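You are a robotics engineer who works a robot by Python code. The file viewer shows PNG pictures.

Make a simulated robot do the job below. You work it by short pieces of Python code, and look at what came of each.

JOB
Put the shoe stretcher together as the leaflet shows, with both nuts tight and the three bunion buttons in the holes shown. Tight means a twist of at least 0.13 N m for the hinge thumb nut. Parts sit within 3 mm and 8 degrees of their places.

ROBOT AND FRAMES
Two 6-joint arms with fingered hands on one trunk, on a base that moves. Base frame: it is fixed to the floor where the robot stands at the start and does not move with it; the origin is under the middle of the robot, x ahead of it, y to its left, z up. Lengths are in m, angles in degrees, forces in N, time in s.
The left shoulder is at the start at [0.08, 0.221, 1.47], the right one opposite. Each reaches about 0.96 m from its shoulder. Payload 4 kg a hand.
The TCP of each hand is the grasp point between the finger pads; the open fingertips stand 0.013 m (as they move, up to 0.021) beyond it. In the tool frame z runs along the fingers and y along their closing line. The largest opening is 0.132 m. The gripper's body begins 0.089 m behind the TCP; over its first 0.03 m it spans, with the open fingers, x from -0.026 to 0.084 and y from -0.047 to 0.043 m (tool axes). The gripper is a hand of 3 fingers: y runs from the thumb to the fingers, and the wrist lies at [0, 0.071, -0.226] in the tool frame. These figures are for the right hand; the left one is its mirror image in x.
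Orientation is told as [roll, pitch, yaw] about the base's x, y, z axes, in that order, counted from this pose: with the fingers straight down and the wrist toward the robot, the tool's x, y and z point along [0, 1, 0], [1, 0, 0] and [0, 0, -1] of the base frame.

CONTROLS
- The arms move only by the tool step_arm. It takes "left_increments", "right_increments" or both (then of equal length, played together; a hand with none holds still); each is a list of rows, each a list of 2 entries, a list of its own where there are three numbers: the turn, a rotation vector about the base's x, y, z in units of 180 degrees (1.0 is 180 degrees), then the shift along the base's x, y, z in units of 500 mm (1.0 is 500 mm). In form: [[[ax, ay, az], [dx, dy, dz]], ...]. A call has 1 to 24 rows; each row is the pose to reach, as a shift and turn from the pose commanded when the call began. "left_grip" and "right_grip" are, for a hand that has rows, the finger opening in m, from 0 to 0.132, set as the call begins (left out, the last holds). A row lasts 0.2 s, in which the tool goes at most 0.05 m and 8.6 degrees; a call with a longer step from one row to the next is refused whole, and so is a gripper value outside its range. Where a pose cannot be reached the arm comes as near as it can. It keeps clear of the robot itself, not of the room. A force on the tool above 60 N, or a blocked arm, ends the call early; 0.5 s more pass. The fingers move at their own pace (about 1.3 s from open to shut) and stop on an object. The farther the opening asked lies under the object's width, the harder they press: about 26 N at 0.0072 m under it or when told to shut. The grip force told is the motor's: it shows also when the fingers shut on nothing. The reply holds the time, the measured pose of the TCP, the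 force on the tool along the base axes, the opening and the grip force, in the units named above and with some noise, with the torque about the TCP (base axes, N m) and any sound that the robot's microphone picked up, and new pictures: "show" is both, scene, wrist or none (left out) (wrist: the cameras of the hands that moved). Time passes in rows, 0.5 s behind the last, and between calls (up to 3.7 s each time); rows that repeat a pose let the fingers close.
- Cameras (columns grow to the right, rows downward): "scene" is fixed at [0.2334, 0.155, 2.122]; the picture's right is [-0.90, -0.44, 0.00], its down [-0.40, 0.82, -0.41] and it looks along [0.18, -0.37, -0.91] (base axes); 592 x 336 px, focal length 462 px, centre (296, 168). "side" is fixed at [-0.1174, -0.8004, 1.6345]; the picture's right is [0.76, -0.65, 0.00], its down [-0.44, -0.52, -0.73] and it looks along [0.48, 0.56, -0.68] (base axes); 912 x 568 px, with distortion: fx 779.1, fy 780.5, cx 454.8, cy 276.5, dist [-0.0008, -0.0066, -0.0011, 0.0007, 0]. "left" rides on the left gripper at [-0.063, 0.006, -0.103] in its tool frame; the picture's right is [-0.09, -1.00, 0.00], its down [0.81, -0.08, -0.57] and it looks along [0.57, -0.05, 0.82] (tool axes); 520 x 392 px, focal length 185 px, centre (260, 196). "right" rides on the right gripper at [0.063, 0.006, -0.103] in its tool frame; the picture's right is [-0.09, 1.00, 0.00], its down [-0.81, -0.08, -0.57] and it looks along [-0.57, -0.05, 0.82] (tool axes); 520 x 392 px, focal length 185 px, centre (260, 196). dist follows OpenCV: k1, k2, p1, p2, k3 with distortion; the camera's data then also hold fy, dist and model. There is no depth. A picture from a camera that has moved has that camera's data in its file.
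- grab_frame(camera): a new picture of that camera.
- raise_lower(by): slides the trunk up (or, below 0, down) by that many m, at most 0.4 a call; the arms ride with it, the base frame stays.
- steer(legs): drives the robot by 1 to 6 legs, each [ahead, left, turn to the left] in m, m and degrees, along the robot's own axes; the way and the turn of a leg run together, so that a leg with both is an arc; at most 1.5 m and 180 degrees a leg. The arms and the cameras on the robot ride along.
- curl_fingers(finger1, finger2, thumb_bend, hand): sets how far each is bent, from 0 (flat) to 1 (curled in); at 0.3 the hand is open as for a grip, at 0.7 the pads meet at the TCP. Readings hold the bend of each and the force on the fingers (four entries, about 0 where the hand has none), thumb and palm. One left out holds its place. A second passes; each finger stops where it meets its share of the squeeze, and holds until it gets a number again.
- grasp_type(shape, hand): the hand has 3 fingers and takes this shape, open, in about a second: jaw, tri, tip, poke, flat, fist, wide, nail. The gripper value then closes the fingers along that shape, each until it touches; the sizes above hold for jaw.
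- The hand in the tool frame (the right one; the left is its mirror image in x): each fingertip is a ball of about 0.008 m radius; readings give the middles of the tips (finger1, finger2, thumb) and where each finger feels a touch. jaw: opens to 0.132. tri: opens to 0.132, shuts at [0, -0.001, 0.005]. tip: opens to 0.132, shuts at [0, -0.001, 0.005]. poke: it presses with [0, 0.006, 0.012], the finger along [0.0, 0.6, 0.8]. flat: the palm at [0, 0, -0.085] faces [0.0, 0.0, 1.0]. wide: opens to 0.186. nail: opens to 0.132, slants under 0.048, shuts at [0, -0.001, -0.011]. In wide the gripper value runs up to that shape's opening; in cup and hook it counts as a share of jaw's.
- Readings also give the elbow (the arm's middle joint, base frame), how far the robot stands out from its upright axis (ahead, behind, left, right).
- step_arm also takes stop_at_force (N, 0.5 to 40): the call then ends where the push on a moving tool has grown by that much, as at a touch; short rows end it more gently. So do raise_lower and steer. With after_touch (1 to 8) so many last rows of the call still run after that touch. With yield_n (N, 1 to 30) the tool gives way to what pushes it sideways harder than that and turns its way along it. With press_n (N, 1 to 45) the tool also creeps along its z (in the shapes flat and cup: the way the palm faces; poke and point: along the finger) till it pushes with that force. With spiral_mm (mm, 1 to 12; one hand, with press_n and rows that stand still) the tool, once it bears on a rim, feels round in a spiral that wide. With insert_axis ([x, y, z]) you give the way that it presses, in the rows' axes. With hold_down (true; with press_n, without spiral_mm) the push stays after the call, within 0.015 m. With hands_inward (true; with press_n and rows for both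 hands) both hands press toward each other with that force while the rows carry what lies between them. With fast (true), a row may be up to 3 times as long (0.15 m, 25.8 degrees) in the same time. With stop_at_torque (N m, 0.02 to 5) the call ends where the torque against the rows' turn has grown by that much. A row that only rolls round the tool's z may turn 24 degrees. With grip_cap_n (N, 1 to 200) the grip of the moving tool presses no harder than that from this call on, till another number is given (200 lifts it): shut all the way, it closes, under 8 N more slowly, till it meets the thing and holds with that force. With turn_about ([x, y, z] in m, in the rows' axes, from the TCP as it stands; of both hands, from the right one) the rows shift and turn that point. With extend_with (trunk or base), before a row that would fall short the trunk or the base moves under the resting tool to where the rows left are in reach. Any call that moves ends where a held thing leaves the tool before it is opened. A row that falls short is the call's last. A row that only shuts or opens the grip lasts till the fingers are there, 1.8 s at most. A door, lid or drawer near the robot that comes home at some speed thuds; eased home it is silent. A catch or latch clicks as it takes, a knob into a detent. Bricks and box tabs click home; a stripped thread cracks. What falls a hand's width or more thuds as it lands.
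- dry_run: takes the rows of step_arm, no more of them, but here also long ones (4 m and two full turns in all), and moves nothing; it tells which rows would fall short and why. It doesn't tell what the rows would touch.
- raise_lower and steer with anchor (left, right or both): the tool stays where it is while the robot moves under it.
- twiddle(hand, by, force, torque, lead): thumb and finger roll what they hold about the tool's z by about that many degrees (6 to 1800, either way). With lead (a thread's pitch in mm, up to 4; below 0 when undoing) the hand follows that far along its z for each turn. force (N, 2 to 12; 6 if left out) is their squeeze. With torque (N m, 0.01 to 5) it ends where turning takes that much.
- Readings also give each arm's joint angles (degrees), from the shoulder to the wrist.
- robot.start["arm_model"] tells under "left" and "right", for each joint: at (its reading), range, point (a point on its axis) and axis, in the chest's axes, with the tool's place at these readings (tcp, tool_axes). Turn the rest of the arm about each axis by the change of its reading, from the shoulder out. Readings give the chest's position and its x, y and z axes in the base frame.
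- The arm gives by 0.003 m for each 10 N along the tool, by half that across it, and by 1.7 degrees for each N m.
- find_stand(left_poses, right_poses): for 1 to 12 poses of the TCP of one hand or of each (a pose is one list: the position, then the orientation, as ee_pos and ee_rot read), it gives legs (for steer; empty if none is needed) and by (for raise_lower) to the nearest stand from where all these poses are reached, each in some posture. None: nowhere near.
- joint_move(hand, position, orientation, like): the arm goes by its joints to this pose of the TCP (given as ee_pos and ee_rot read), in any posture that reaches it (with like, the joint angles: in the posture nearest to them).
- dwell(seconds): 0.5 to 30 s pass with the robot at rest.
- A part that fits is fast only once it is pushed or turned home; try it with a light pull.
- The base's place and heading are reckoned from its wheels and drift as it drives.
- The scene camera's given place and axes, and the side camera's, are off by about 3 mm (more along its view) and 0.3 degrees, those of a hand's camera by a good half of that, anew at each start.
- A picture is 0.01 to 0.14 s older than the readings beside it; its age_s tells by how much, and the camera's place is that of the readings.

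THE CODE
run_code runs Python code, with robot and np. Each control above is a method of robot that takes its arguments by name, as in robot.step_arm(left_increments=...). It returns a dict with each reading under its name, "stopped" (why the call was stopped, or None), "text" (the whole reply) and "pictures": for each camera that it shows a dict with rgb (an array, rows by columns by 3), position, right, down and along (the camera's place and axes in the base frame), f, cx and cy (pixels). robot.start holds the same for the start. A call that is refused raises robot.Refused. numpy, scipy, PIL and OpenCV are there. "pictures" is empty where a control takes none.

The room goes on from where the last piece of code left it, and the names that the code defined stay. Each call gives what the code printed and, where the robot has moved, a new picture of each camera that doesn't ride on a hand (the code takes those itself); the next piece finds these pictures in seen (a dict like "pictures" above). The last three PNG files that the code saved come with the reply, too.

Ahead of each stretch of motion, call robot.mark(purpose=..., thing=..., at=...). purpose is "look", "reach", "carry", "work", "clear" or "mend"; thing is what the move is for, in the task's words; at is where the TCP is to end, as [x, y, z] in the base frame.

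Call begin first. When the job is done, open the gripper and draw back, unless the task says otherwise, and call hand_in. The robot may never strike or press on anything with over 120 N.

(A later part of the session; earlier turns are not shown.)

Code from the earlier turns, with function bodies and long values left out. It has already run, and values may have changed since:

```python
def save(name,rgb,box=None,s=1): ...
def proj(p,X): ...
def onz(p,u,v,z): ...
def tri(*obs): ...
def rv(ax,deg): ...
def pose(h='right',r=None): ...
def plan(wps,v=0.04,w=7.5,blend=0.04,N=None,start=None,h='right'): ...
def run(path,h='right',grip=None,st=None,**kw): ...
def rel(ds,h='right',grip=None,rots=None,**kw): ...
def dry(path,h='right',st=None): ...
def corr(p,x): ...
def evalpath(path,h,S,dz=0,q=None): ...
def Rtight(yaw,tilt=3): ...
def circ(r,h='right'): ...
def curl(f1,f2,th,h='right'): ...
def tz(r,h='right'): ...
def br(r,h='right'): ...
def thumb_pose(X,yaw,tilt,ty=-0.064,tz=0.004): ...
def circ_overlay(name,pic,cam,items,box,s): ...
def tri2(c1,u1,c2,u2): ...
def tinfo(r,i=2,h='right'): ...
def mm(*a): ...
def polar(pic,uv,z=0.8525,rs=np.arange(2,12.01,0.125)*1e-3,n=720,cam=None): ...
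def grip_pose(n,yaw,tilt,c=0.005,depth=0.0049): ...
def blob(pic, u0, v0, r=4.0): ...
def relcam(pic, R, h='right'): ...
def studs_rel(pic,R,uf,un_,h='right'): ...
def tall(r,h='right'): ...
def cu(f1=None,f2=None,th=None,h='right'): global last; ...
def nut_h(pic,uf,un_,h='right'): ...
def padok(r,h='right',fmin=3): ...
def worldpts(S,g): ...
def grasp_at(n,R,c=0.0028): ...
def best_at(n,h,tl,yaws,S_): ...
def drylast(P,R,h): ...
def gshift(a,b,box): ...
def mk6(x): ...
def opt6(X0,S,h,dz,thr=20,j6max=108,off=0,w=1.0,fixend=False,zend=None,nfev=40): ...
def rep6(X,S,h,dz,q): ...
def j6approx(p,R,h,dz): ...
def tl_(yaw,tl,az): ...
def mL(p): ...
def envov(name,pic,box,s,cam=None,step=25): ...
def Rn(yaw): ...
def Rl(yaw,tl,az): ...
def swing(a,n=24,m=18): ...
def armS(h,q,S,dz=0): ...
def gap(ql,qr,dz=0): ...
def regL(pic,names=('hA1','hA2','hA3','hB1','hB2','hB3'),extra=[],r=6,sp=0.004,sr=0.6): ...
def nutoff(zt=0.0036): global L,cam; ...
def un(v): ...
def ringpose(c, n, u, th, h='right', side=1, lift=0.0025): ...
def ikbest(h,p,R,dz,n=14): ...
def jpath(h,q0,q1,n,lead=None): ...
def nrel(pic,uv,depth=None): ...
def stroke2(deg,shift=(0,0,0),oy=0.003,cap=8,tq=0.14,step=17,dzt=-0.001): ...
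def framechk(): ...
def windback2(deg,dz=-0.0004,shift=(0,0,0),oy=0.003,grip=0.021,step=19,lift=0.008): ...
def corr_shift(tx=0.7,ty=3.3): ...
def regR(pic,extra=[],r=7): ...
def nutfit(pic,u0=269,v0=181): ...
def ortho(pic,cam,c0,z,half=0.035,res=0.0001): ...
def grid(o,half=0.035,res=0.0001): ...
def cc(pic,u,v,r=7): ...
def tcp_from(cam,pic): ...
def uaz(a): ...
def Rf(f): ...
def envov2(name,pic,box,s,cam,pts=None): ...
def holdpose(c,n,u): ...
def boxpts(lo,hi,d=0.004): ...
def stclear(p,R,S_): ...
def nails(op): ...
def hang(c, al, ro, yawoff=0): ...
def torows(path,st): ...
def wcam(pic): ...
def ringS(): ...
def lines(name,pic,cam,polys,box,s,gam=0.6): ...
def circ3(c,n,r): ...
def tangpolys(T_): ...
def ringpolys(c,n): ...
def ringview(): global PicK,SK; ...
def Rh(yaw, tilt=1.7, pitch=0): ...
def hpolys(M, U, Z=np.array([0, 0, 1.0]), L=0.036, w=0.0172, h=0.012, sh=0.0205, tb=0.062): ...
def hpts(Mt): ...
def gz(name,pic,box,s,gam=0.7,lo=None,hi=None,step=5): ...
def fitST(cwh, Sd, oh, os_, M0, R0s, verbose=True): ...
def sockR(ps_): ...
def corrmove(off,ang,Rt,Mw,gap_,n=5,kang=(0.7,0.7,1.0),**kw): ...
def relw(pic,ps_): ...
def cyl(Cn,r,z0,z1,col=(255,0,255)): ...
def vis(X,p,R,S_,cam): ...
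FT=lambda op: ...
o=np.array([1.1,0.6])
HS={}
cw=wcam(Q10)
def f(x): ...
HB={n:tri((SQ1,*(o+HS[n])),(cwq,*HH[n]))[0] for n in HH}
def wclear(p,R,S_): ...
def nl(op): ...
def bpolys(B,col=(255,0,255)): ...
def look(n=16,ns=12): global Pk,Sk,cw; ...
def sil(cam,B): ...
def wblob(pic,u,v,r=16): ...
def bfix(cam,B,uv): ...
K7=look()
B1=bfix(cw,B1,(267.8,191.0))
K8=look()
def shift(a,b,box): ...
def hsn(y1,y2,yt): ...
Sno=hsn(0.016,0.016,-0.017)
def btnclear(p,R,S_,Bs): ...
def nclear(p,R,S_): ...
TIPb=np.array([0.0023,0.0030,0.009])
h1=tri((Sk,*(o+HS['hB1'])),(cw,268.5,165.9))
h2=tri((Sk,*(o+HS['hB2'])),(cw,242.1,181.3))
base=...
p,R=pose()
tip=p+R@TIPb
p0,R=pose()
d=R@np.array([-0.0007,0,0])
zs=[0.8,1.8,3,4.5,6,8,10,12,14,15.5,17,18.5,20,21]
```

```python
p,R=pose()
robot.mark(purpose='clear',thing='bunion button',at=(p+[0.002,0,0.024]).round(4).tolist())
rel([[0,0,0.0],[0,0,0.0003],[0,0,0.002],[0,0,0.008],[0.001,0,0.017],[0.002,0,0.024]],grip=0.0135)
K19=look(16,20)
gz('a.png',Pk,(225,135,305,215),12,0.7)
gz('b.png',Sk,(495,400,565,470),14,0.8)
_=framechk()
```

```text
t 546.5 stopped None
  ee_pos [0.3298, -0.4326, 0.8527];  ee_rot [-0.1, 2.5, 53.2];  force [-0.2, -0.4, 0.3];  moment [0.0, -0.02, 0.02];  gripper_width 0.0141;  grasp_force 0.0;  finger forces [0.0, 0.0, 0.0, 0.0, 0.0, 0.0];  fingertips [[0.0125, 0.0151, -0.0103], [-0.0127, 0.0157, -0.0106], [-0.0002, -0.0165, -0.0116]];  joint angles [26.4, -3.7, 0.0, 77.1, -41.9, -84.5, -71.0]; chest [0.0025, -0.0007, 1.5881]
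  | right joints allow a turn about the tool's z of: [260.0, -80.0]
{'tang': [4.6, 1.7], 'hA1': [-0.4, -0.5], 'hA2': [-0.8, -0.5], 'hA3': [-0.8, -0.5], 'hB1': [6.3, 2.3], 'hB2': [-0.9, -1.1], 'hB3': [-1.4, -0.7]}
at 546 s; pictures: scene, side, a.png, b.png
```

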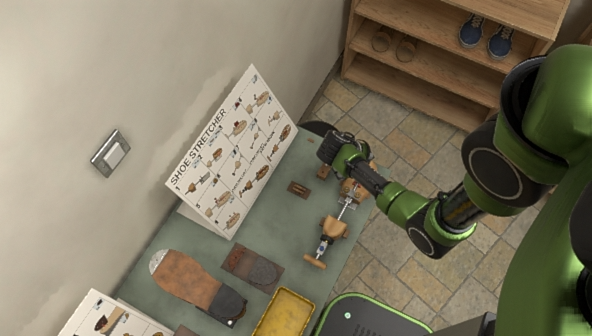

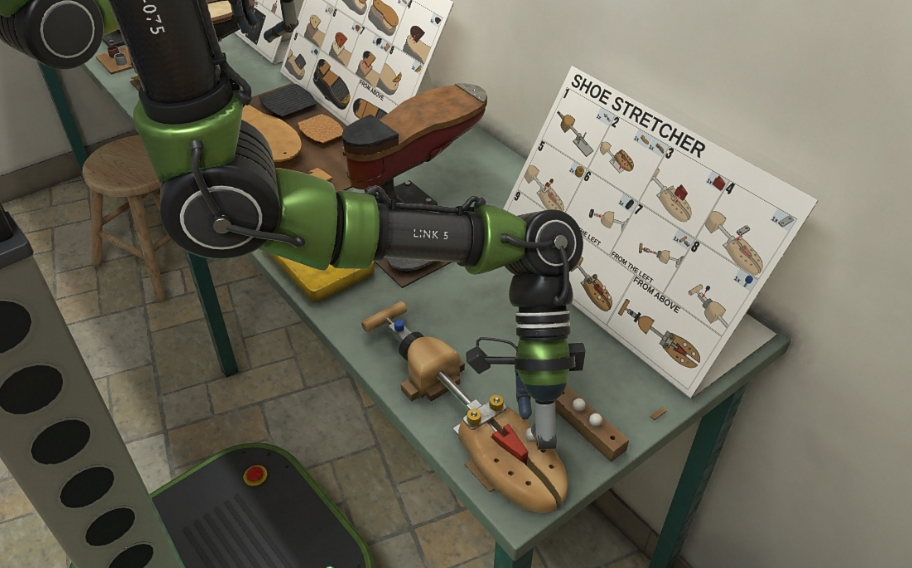

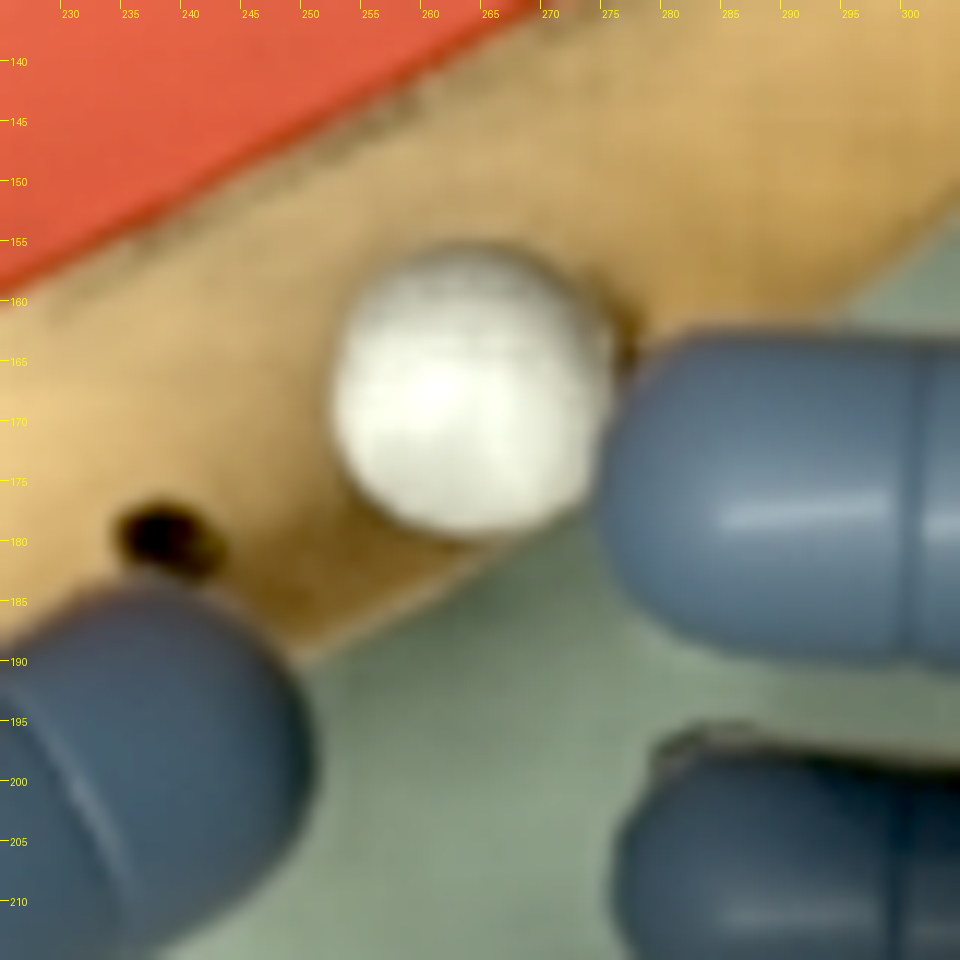

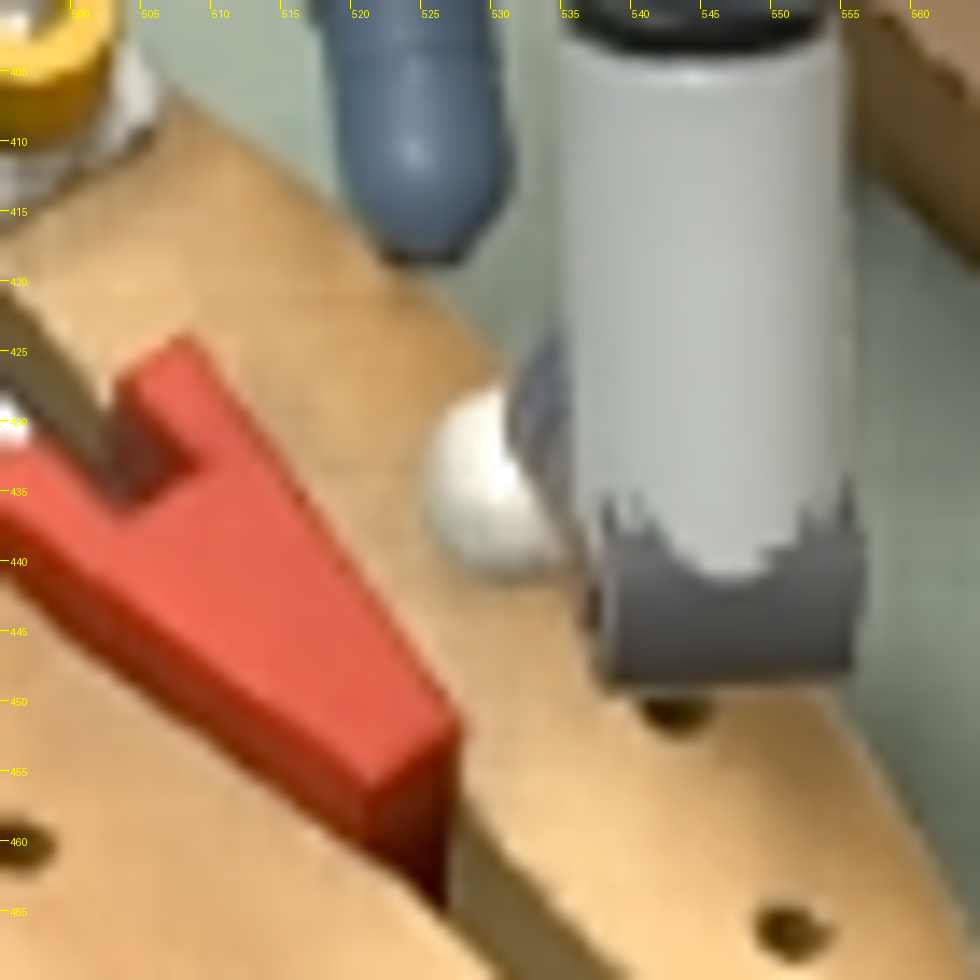

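```python
ZH=0.8225
p8,R8=K8[2];b8=bfix(K8[3],np.r_[B1[:2],ZH],(266.7,189.5));t8=R8.T@(b8+[0,0,0.008]-p8);print('model tool pos at K8',t8*1e3)
GT=np.array([t8[0]-0.0016,t8[1]+0.0006,-0.011]);print('GT',GT*1e3)
p7,R7=K7[2];B1=(b8+bfix(K7[3],np.r_[B1[:2],ZH],(267.8,191.0)))/2;B2=B1+[-0.0014,-0.030,0];B3=B1+[-0.0028,-0.060,0];print(B1,B2,B3)
Rb=Rtight(36,0.3)
pt=B2+[0,0,0.0087+0.011]-Rb@GT;print(pt)
path=plan([(np.array([0.345,-0.432,0.855]),Rtight(50,-2)),(pt+[-0.006,0,0.018],Rb),(pt,Rb)],v=0.025,w=5,blend=0.015)
qs=evalpath(path,'right',Sno);print([(round(wclear(p,R,Sno)),round(nclear(p,R,Sno)),round(btnclear(p,R,Sno,[HB['hB1'],B3])),round(btnclear(p,R,Sno,[B2]))) for p,R in path]);print(dry(path))
print('at depth',btnclear(pt-[0,0,0.011],Rb,Sno,[B3]))
```

```text
model tool pos at K8 [ -0.9843   2.262  -10.1498]
GT [ -2.5843   2.862  -11.    ]
[ 0.4117 -0.4072  0.8225] [ 0.4103 -0.4372  0.8225] [ 0.4089 -0.4672  0.8225]
[ 0.4065 -0.4368  0.8312]
n 6 margin [29, 26, 25, 24, 25, 27]
 clear [177, 158, 140, 121, 107, 102] arm 151
[(26, 27, 14, 45), (40, 39, 20, 33), (49, 53, 32, 22), (60, 69, 26, 17), (63, 77, 18, 7), (64, 77, 14, 3)]
every row is in reach
at depth 10.149347389199054
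at 546 s; pictures: scene, side
```

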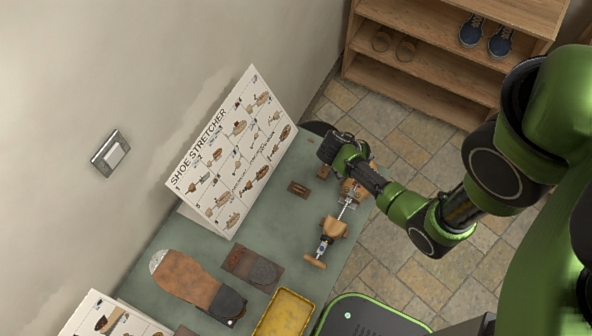

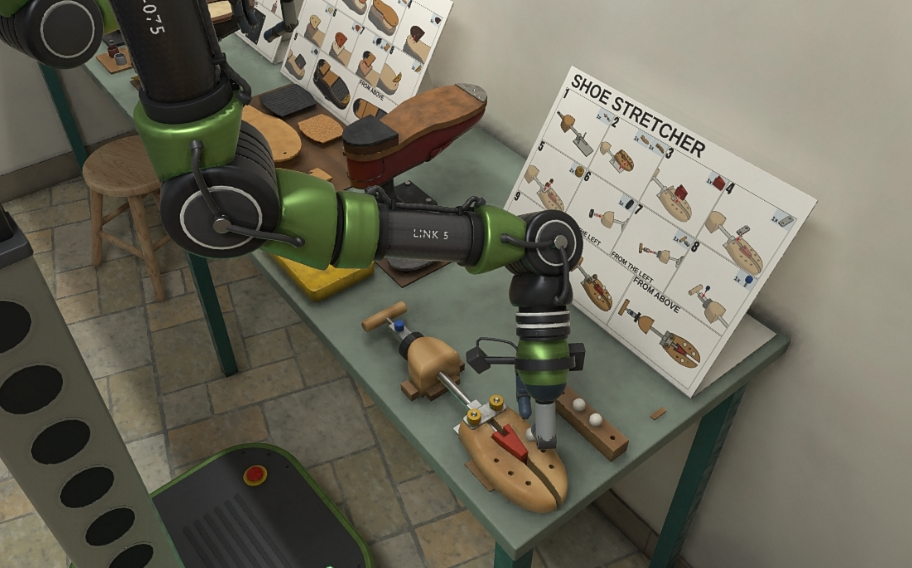

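```python
pt=np.array([0.4072,-0.4364,0.832])
path=plan([(np.array([0.345,-0.432,0.855]),Rtight(50,-2)),(pt+[-0.006,0,0.018],Rb),(pt,Rb)],v=0.02,w=5,blend=0.015)
robot.mark(purpose='reach',thing='bunion button',at=(pt-[0,0,0.011]).round(4).tolist())
run(path)
L1=look()
lines('a.png',Pk,cw,bpolys(B2),(220,145,315,230),11,gam=0.8)
```

```text
t 548.0 stopped None
  ee_pos [0.4075, -0.4354, 0.8327];  ee_rot [0.0, -0.1, 36.0];  force [0.2, -1.0, -0.1];  moment [0.0, -0.01, -0.02];  gripper_width 0.0141;  grasp_force 0.0;  finger forces [0.1, 0.0, 0.1, 0.1, 0.1, 0.0];  fingertips [[0.0125, 0.0151, -0.0103], [-0.0127, 0.0157, -0.0106], [-0.0002, -0.0165, -0.0116]];  joint angles [24.4, 12.9, 0.0, 53.7, -33.9, -89.1, -52.9]; chest [0.0029, -0.0011, 1.5867]
  | right joints allow a turn about the tool's z of: [240.0, -100.0]
at 548 s; pictures: scene, side, a.png
```

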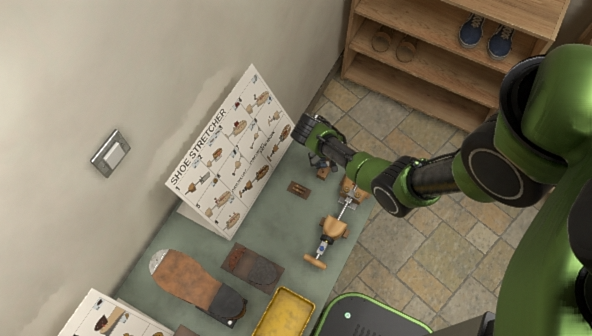

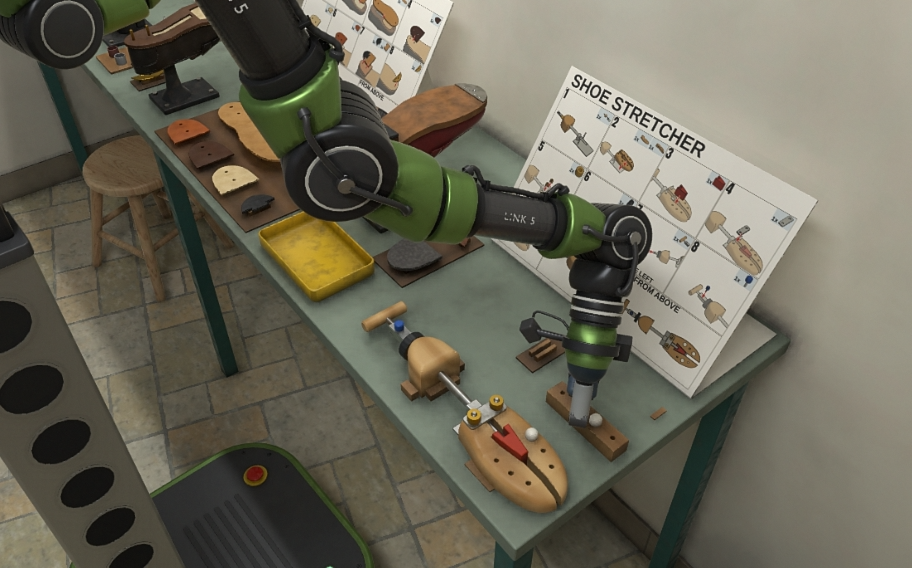

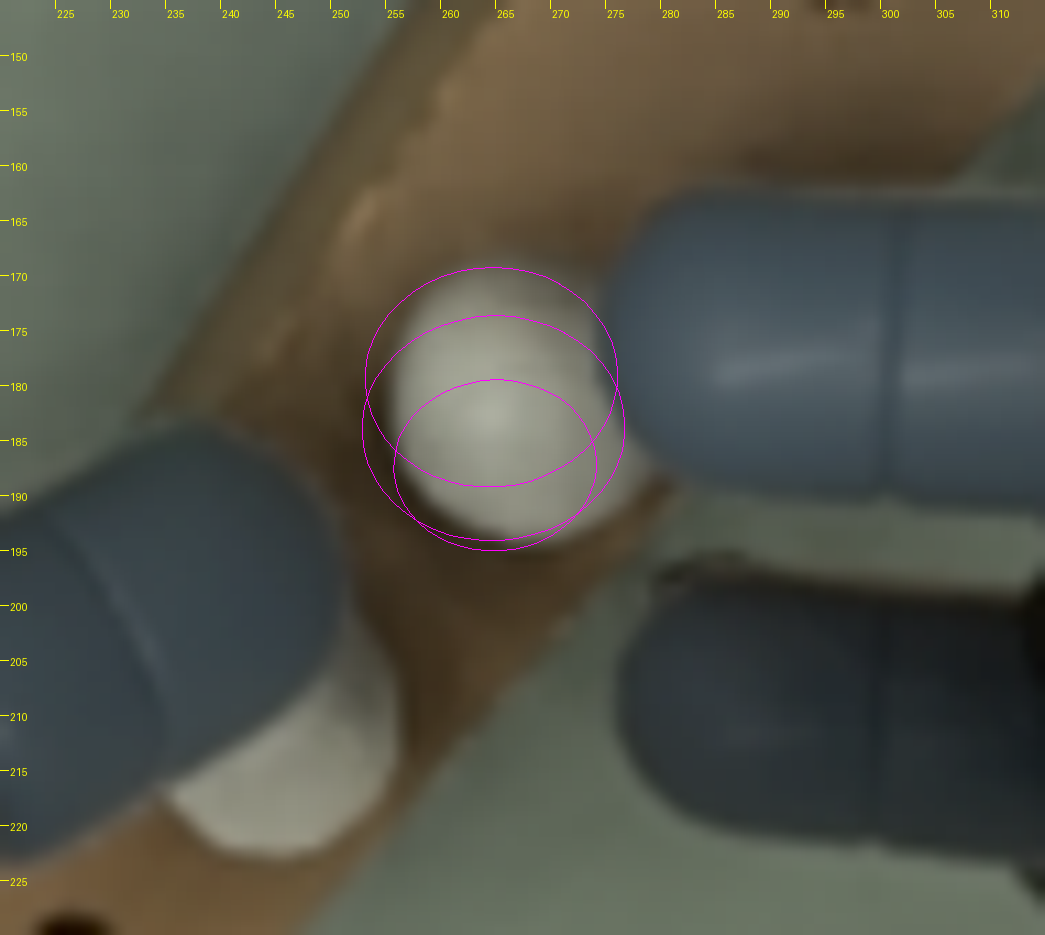

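```python
B2=bfix(cw,B2,(267.6,181.8));p,R=pose()
GT[1]=0.0024
pt=B2+[0,0,0.0087]-R@GT;d=pt-p;print(B2,d*1e3)
dxy=np.r_[d[:2],0]
zs=[1.5,4,6.5,8.5,10,11,12,13,14,15]
rel([dxy*min(1,(i+1)/2)+[0,0,-z*1e-3] for i,z in enumerate(zs)],stop_at_force=2.5)
L2=look()
lines('a.png',Pk,cw,bpolys(B2),(220,145,315,230),11,gam=0.8)
```

```text
[ 0.4117 -0.436   0.8225] [  0.7624   0.0867 -12.5042]
t 550.2 stopped stopped in row 8 (right hand): the force on the tool changed by as much as was asked; the commanded pose now lies on the row's line, as far along as the tool got
  ee_pos [0.4078, -0.4363, 0.823];  ee_rot [0.1, -0.1, 36.1];  force [1.1, 0.2, 1.2];  moment [0.01, 0.0, 0.02];  gripper_width 0.0141;  grasp_force 0.1;  finger forces [0.0, 0.0, 0.0, 0.0, 0.8, 0.0];  fingertips [[0.0125, 0.0151, -0.0103], [-0.0127, 0.0157, -0.0106], [-0.0002, -0.0165, -0.0116]];  joint angles [24.4, 14.2, 0.0, 50.0, -34.0, -87.0, -51.6]; chest [0.0029, -0.0011, 1.5867]
  | right_touch: [-, -, [-0.0014, -0.014, -0.0018]]
  | right joints allow a turn about the tool's z of: [240.0, -100.0]
  | stopped in row 8 (right hand): the force on the tool changed by as much as was asked; the commanded pose now lies on the row's line, as far along as the tool got
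at 550 s; pictures: scene, side, a.png
```

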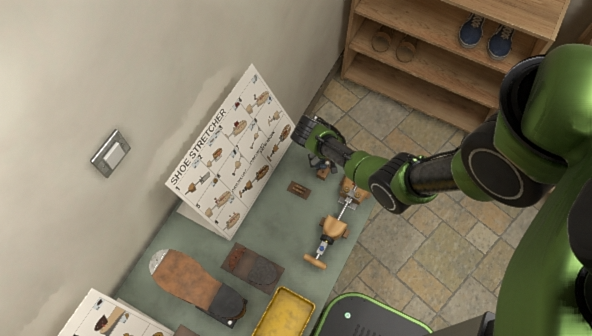

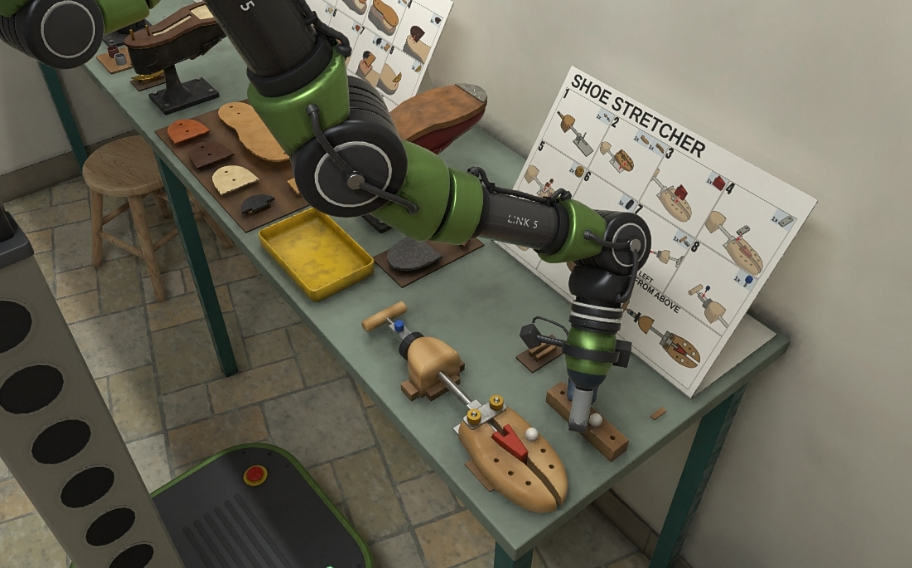

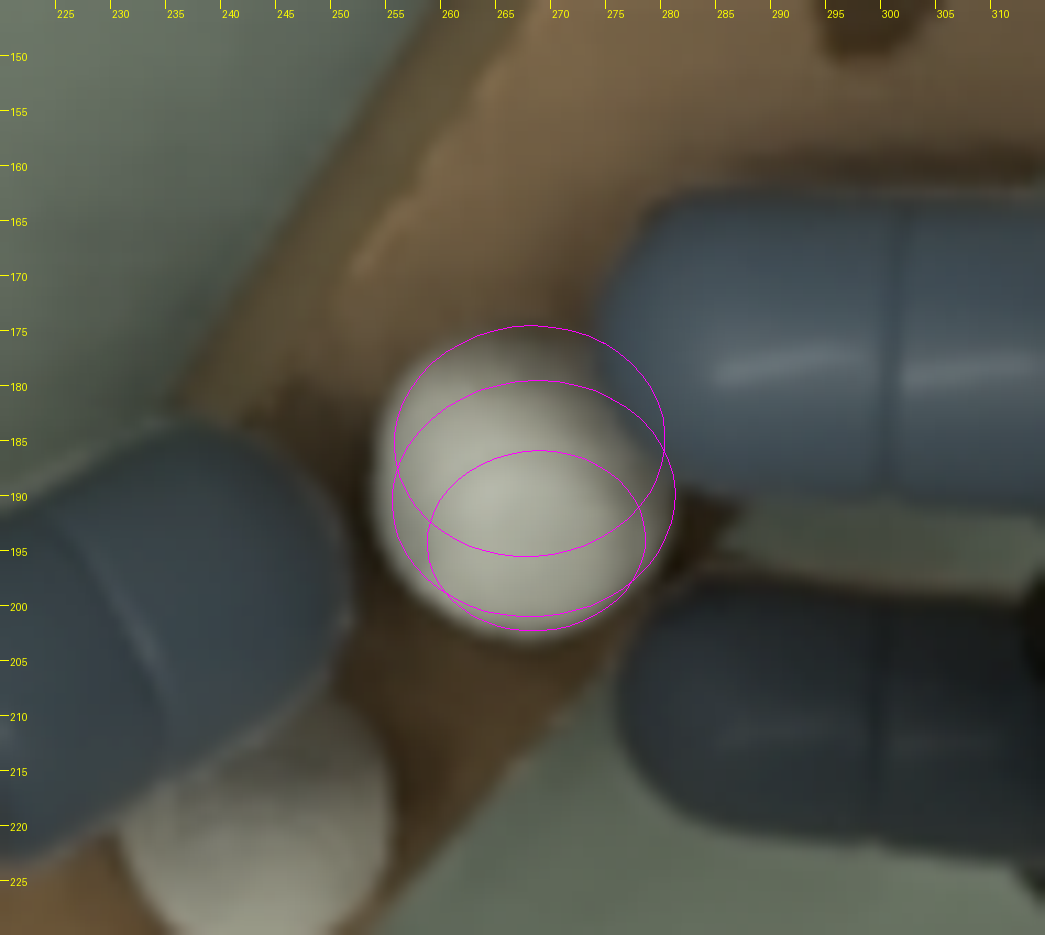

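```python
p,R=pose();piv=R@np.array([0,-0.014,-0.002]);sh=R@np.array([0.0011,-0.0003,0]);sh[2]=-0.0004
path=[]
for u in(0.5,0.9,1):
    Q_=rv(R[:,0],2*u)
    if (Q_@R)[2,1]>R[2,1]: Q_=rv(R[:,0],-2*u)
    path.append((p+piv-Q_@piv+sh*u,Q_@R))
run(path)
L3=look()
gz('a.png',Pk,(225,150,305,230),12,0.7)
```

```text
t 550.9 stopped None
  ee_pos [0.4075, -0.4361, 0.8226];  ee_rot [-0.2, 1.7, 36.0];  force [-0.2, -0.5, 1.5];  moment [0.0, 0.03, 0.0];  gripper_width 0.0141;  grasp_force 0.1;  finger forces [0.0, 0.0, 0.1, 0.0, 1.7, 0.1];  fingertips [[0.0125, 0.0151, -0.0103], [-0.0127, 0.0157, -0.0106], [-0.0002, -0.0165, -0.0116]];  joint angles [23.5, 15.1, 0.0, 48.0, -35.1, -87.7, -50.2]; chest [0.0029, -0.001, 1.5867]
  | right_touch: [-, -, [-0.0023, -0.0134, -0.002]]
  | right joints allow a turn about the tool's z of: [240.0, -100.0]
at 551 s; pictures: scene, side, a.png
```

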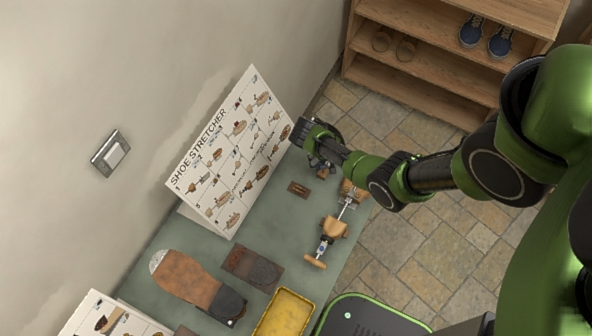

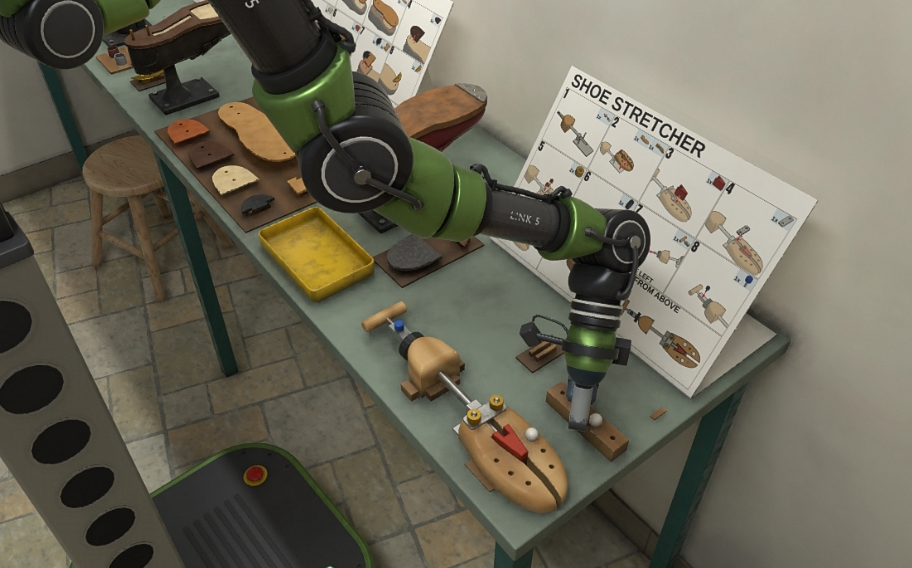

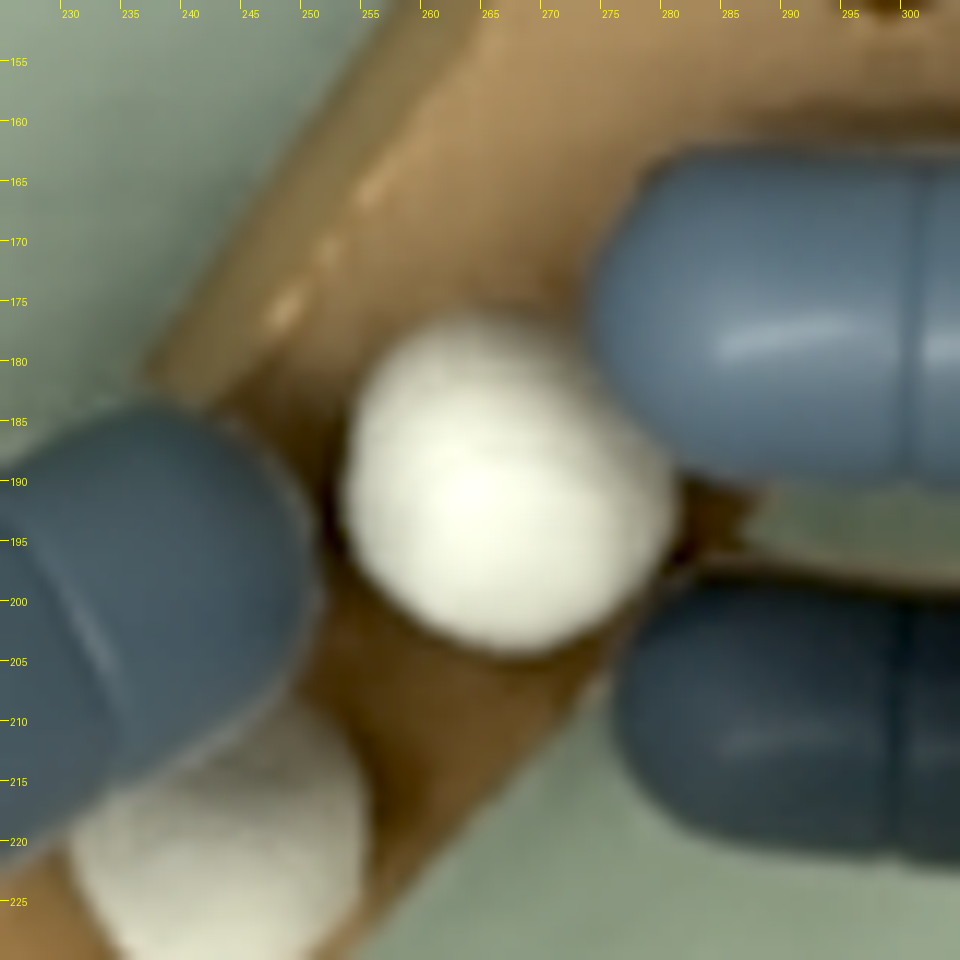

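```python
rel([[0,0,-0.0005]]*5,grip=0.0,grip_cap_n=5)
L4=look()
gz('a.png',Pk,(225,150,305,230),12,0.7)
```

```text
t 552.5 stopped None
  ee_pos [0.4075, -0.4343, 0.8205];  ee_rot [-0.1, 1.7, 36.1];  force [0.4, 0.9, 0.6];  moment [0.01, -0.01, -0.03];  gripper_width 0.0073;  grasp_force 4.9;  finger forces [4.0, 2.5, 0.0, 0.0, 3.9, 0.1];  fingertips [[0.0124, 0.0117, -0.011], [-0.0124, 0.0116, -0.0108], [0.0, -0.0125, -0.0132]];  joint angles [23.5, 15.1, 0.0, 48.0, -35.1, -87.6, -50.2]; chest [0.0029, -0.0008, 1.5867]
  | left_mean force: [-0.22, -0.3, 0.18]
  | right_mean force: [0.61, 0.88, 1.4]
  | right_touch: [[0.0084, 0.0066, -0.005], [-0.0068, 0.0063, -0.0062], [-0.0005, -0.0062, -0.009]]
  | right joints allow a turn about the tool's z of: [240.0, -100.0]
at 553 s; pictures: scene, side, a.png
```

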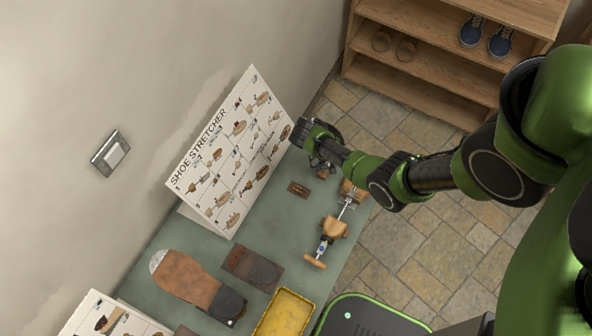

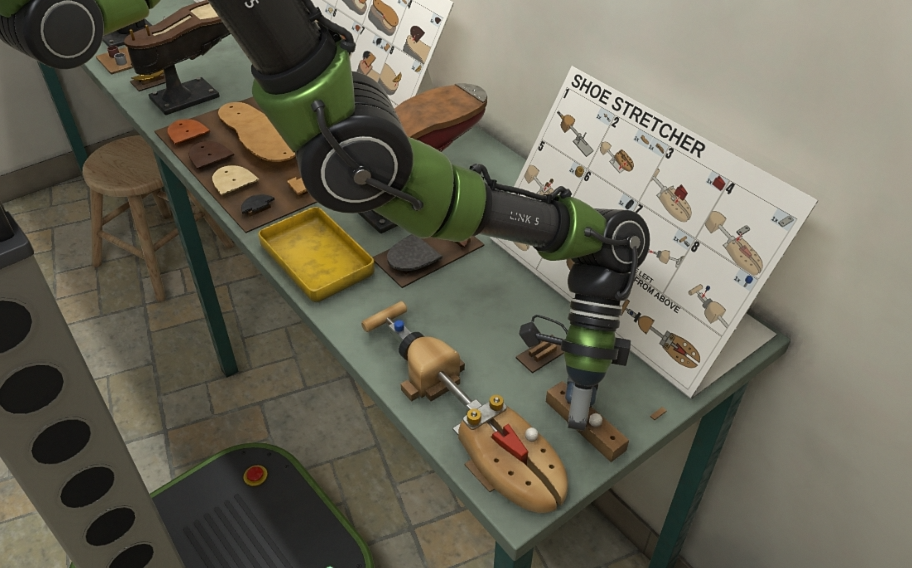

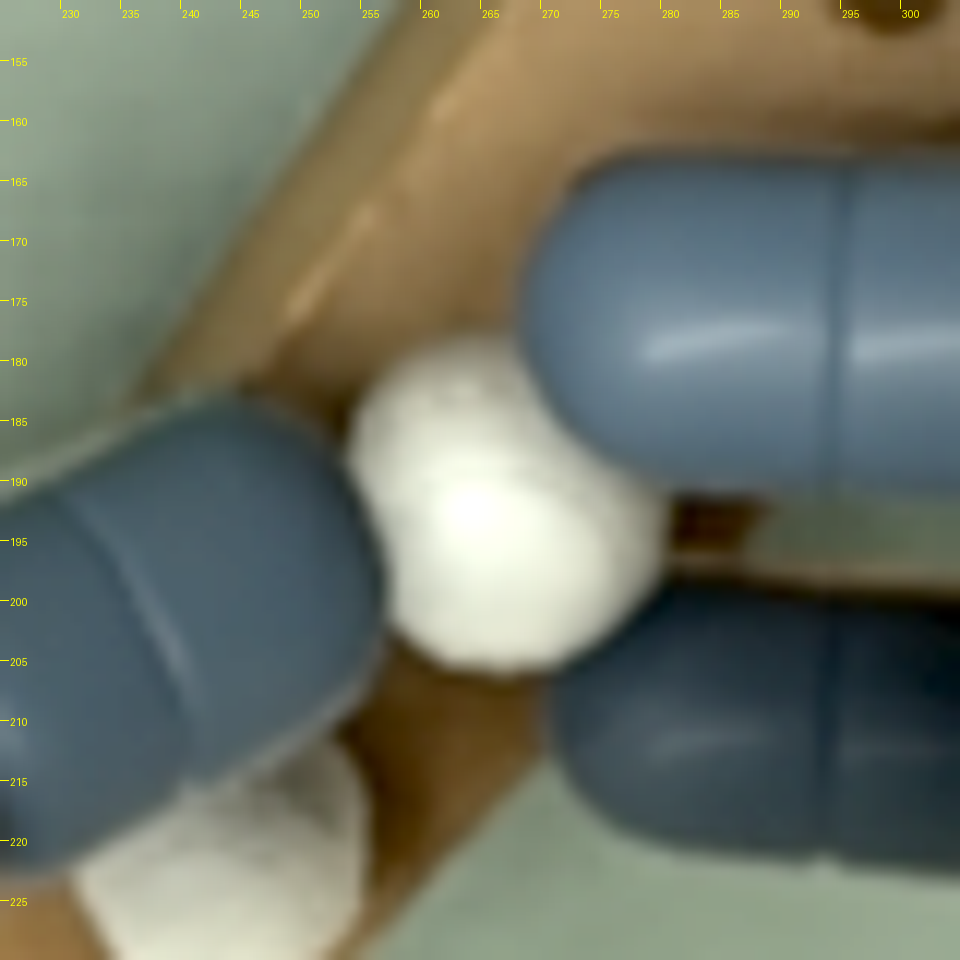

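```python
robot.mark(purpose='carry',thing='bunion button',at=[0.272,-0.454,0.829])
rel([[0,0,z*1e-3] for z in(1.2,2.8,4.5,6)])
L5=look()
save('a.png',np.hstack([(255*(k[0]['rgb'][150:230,225:305]/255.)**0.7).astype(np.uint8) for k in(L4,L5)]),s=9)
save('b.png',np.hstack([k[1]['rgb'][375:435,550:610] for k in(L4,L5)]),s=12)
```

```text
t 553.7 stopped None
  ee_pos [0.4081, -0.4357, 0.8272];  ee_rot [-0.1, 1.7, 36.1];  force [-0.1, 0.4, 0.4];  moment [0.02, 0.0, -0.04];  gripper_width 0.007;  grasp_force 5.2;  finger forces [3.0, 2.6, 0.1, 0.0, 3.6, 0.0];  fingertips [[0.0124, 0.0117, -0.011], [-0.0124, 0.0116, -0.0108], [0.0, -0.0125, -0.0132]];  joint angles [23.5, 14.5, 0.0, 49.9, -35.0, -88.7, -50.9]; chest [0.0027, -0.0011, 1.5867]
  | right_touch: [[0.0066, 0.0059, -0.0058], [-0.0064, 0.0065, -0.0078], [0.0007, -0.0059, -0.0101]]
  | right joints allow a turn about the tool's z of: [240.0, -100.0]
at 554 s; pictures: scene, side, a.png, b.png
```

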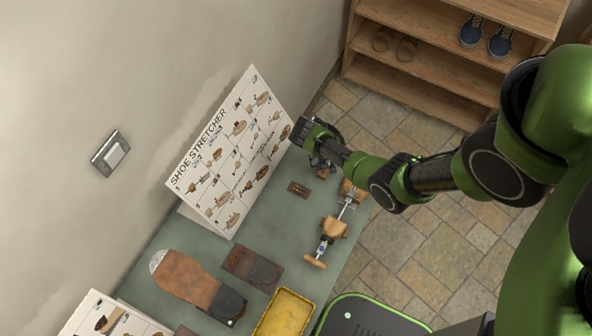

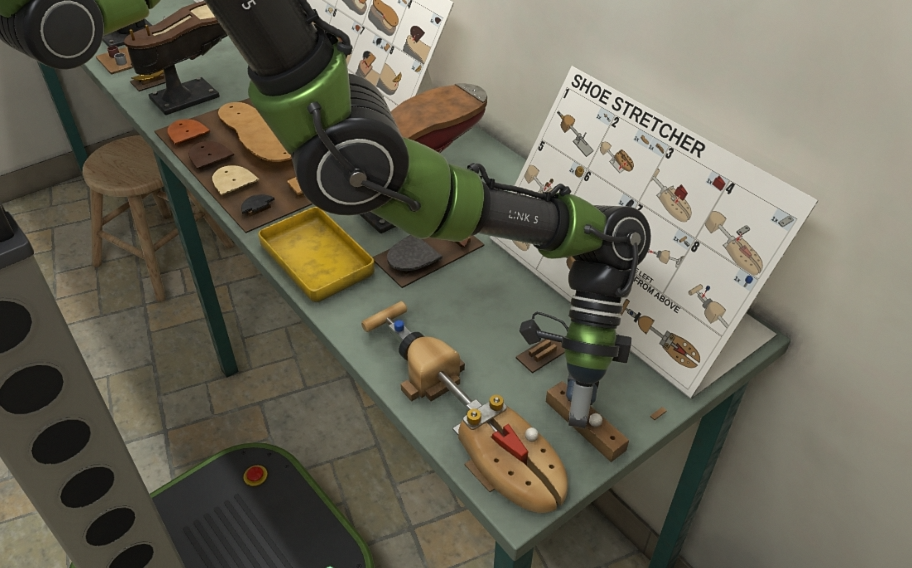

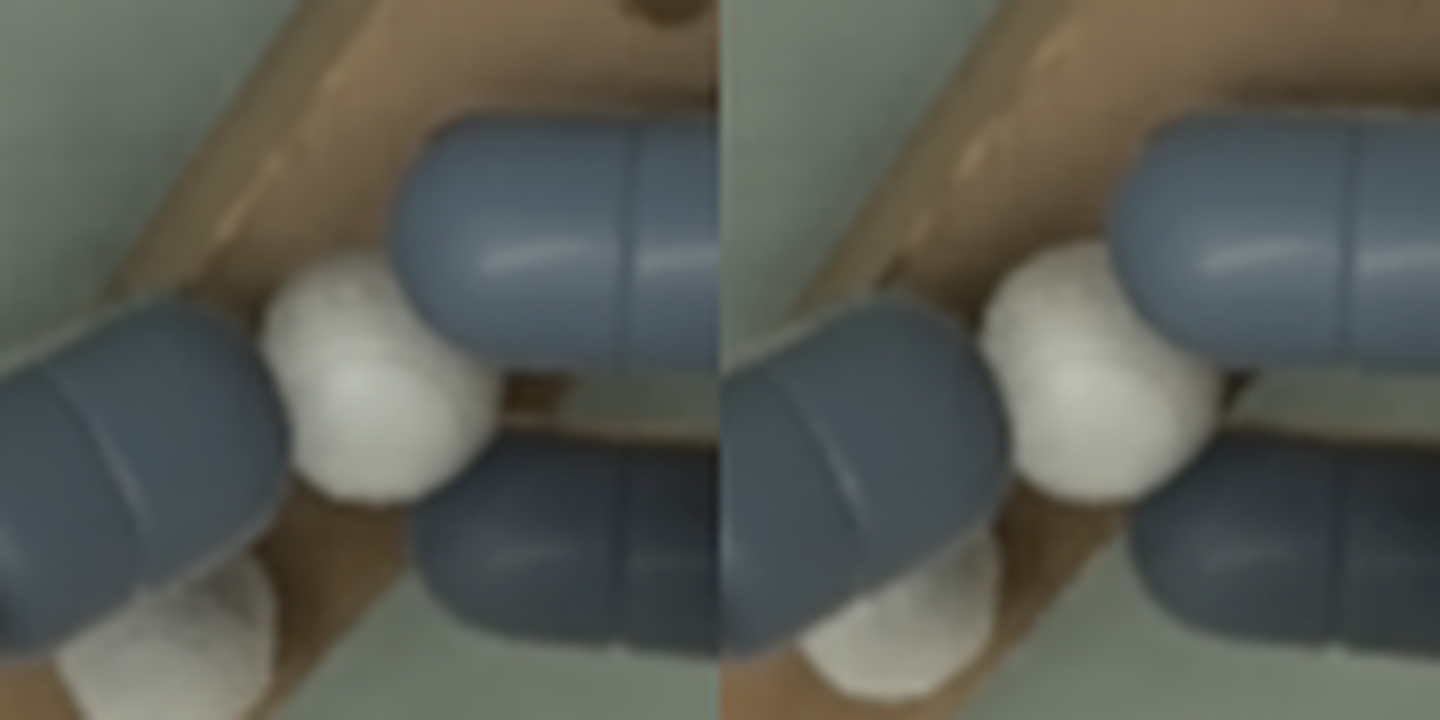

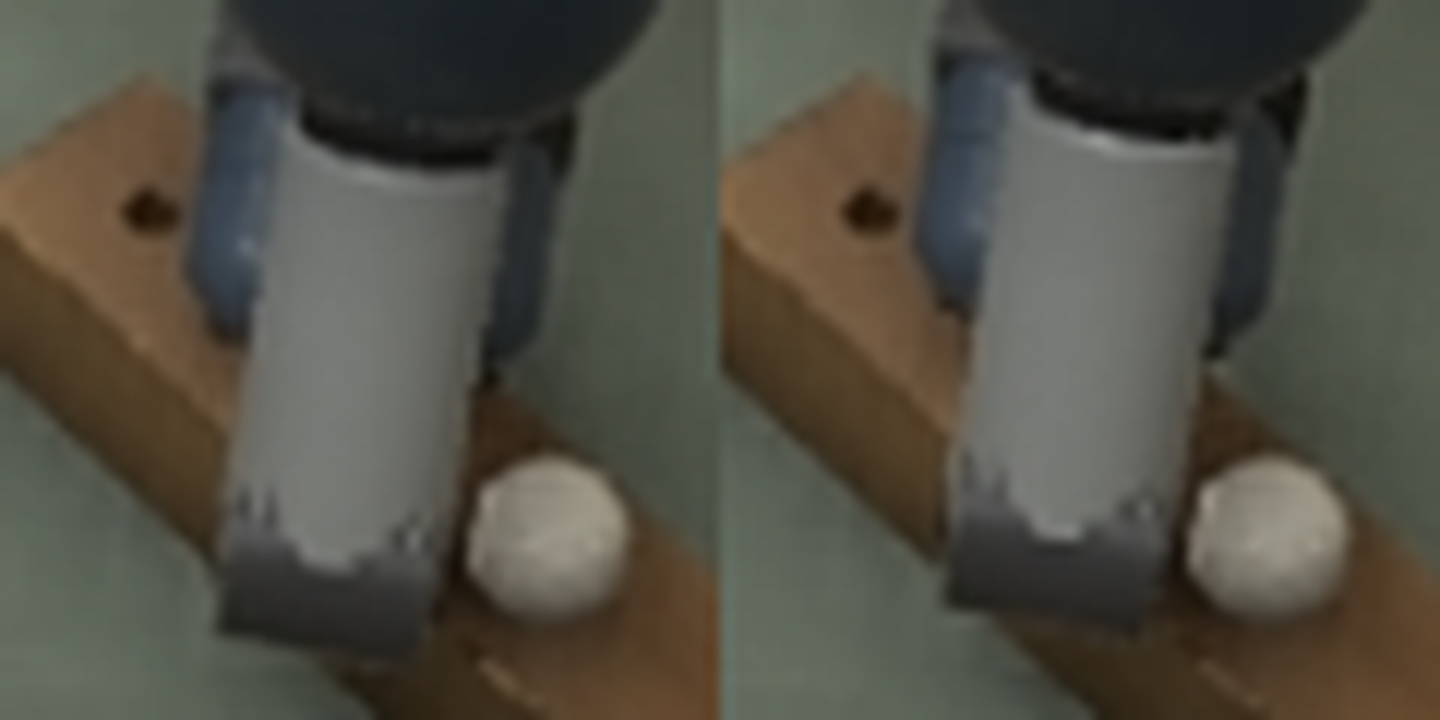

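```python
rel([[0,0,z*1e-3] for z in(2,5,9,13,17,20,21)])
L6=look(30,16)
save('a.png',np.hstack([(255*(k[0]['rgb'][150:230,225:305]/255.)**0.7).astype(np.uint8) for k in(L5,L6)]),s=9)
gz('c.png',Pk,(248,152,288,212),18,0.9)
```

```text
t 555.2 stopped None
  ee_pos [0.4068, -0.4363, 0.8473];  ee_rot [-0.2, 1.7, 36.1];  force [0.9, 0.9, -0.7];  moment [-0.06, -0.01, 0.01];  gripper_width 0.0069;  grasp_force 4.7;  finger forces [2.9, 2.7, 0.1, 0.1, 3.7, 0.0];  fingertips [[0.0124, 0.0117, -0.011], [-0.0124, 0.0116, -0.0108], [0.0, -0.0125, -0.0132]];  joint angles [23.6, 12.1, 0.0, 57.2, -35.1, -92.7, -53.7]; chest [0.0027, -0.001, 1.5867]
  | right_touch: [[0.0068, 0.0063, -0.006], [-0.0065, 0.0061, -0.0072], [0.0005, -0.0056, -0.0098]]
  | right joints allow a turn about the tool's z of: [240.0, -100.0]
at 555 s; pictures: scene, side, a.png, c.png
```

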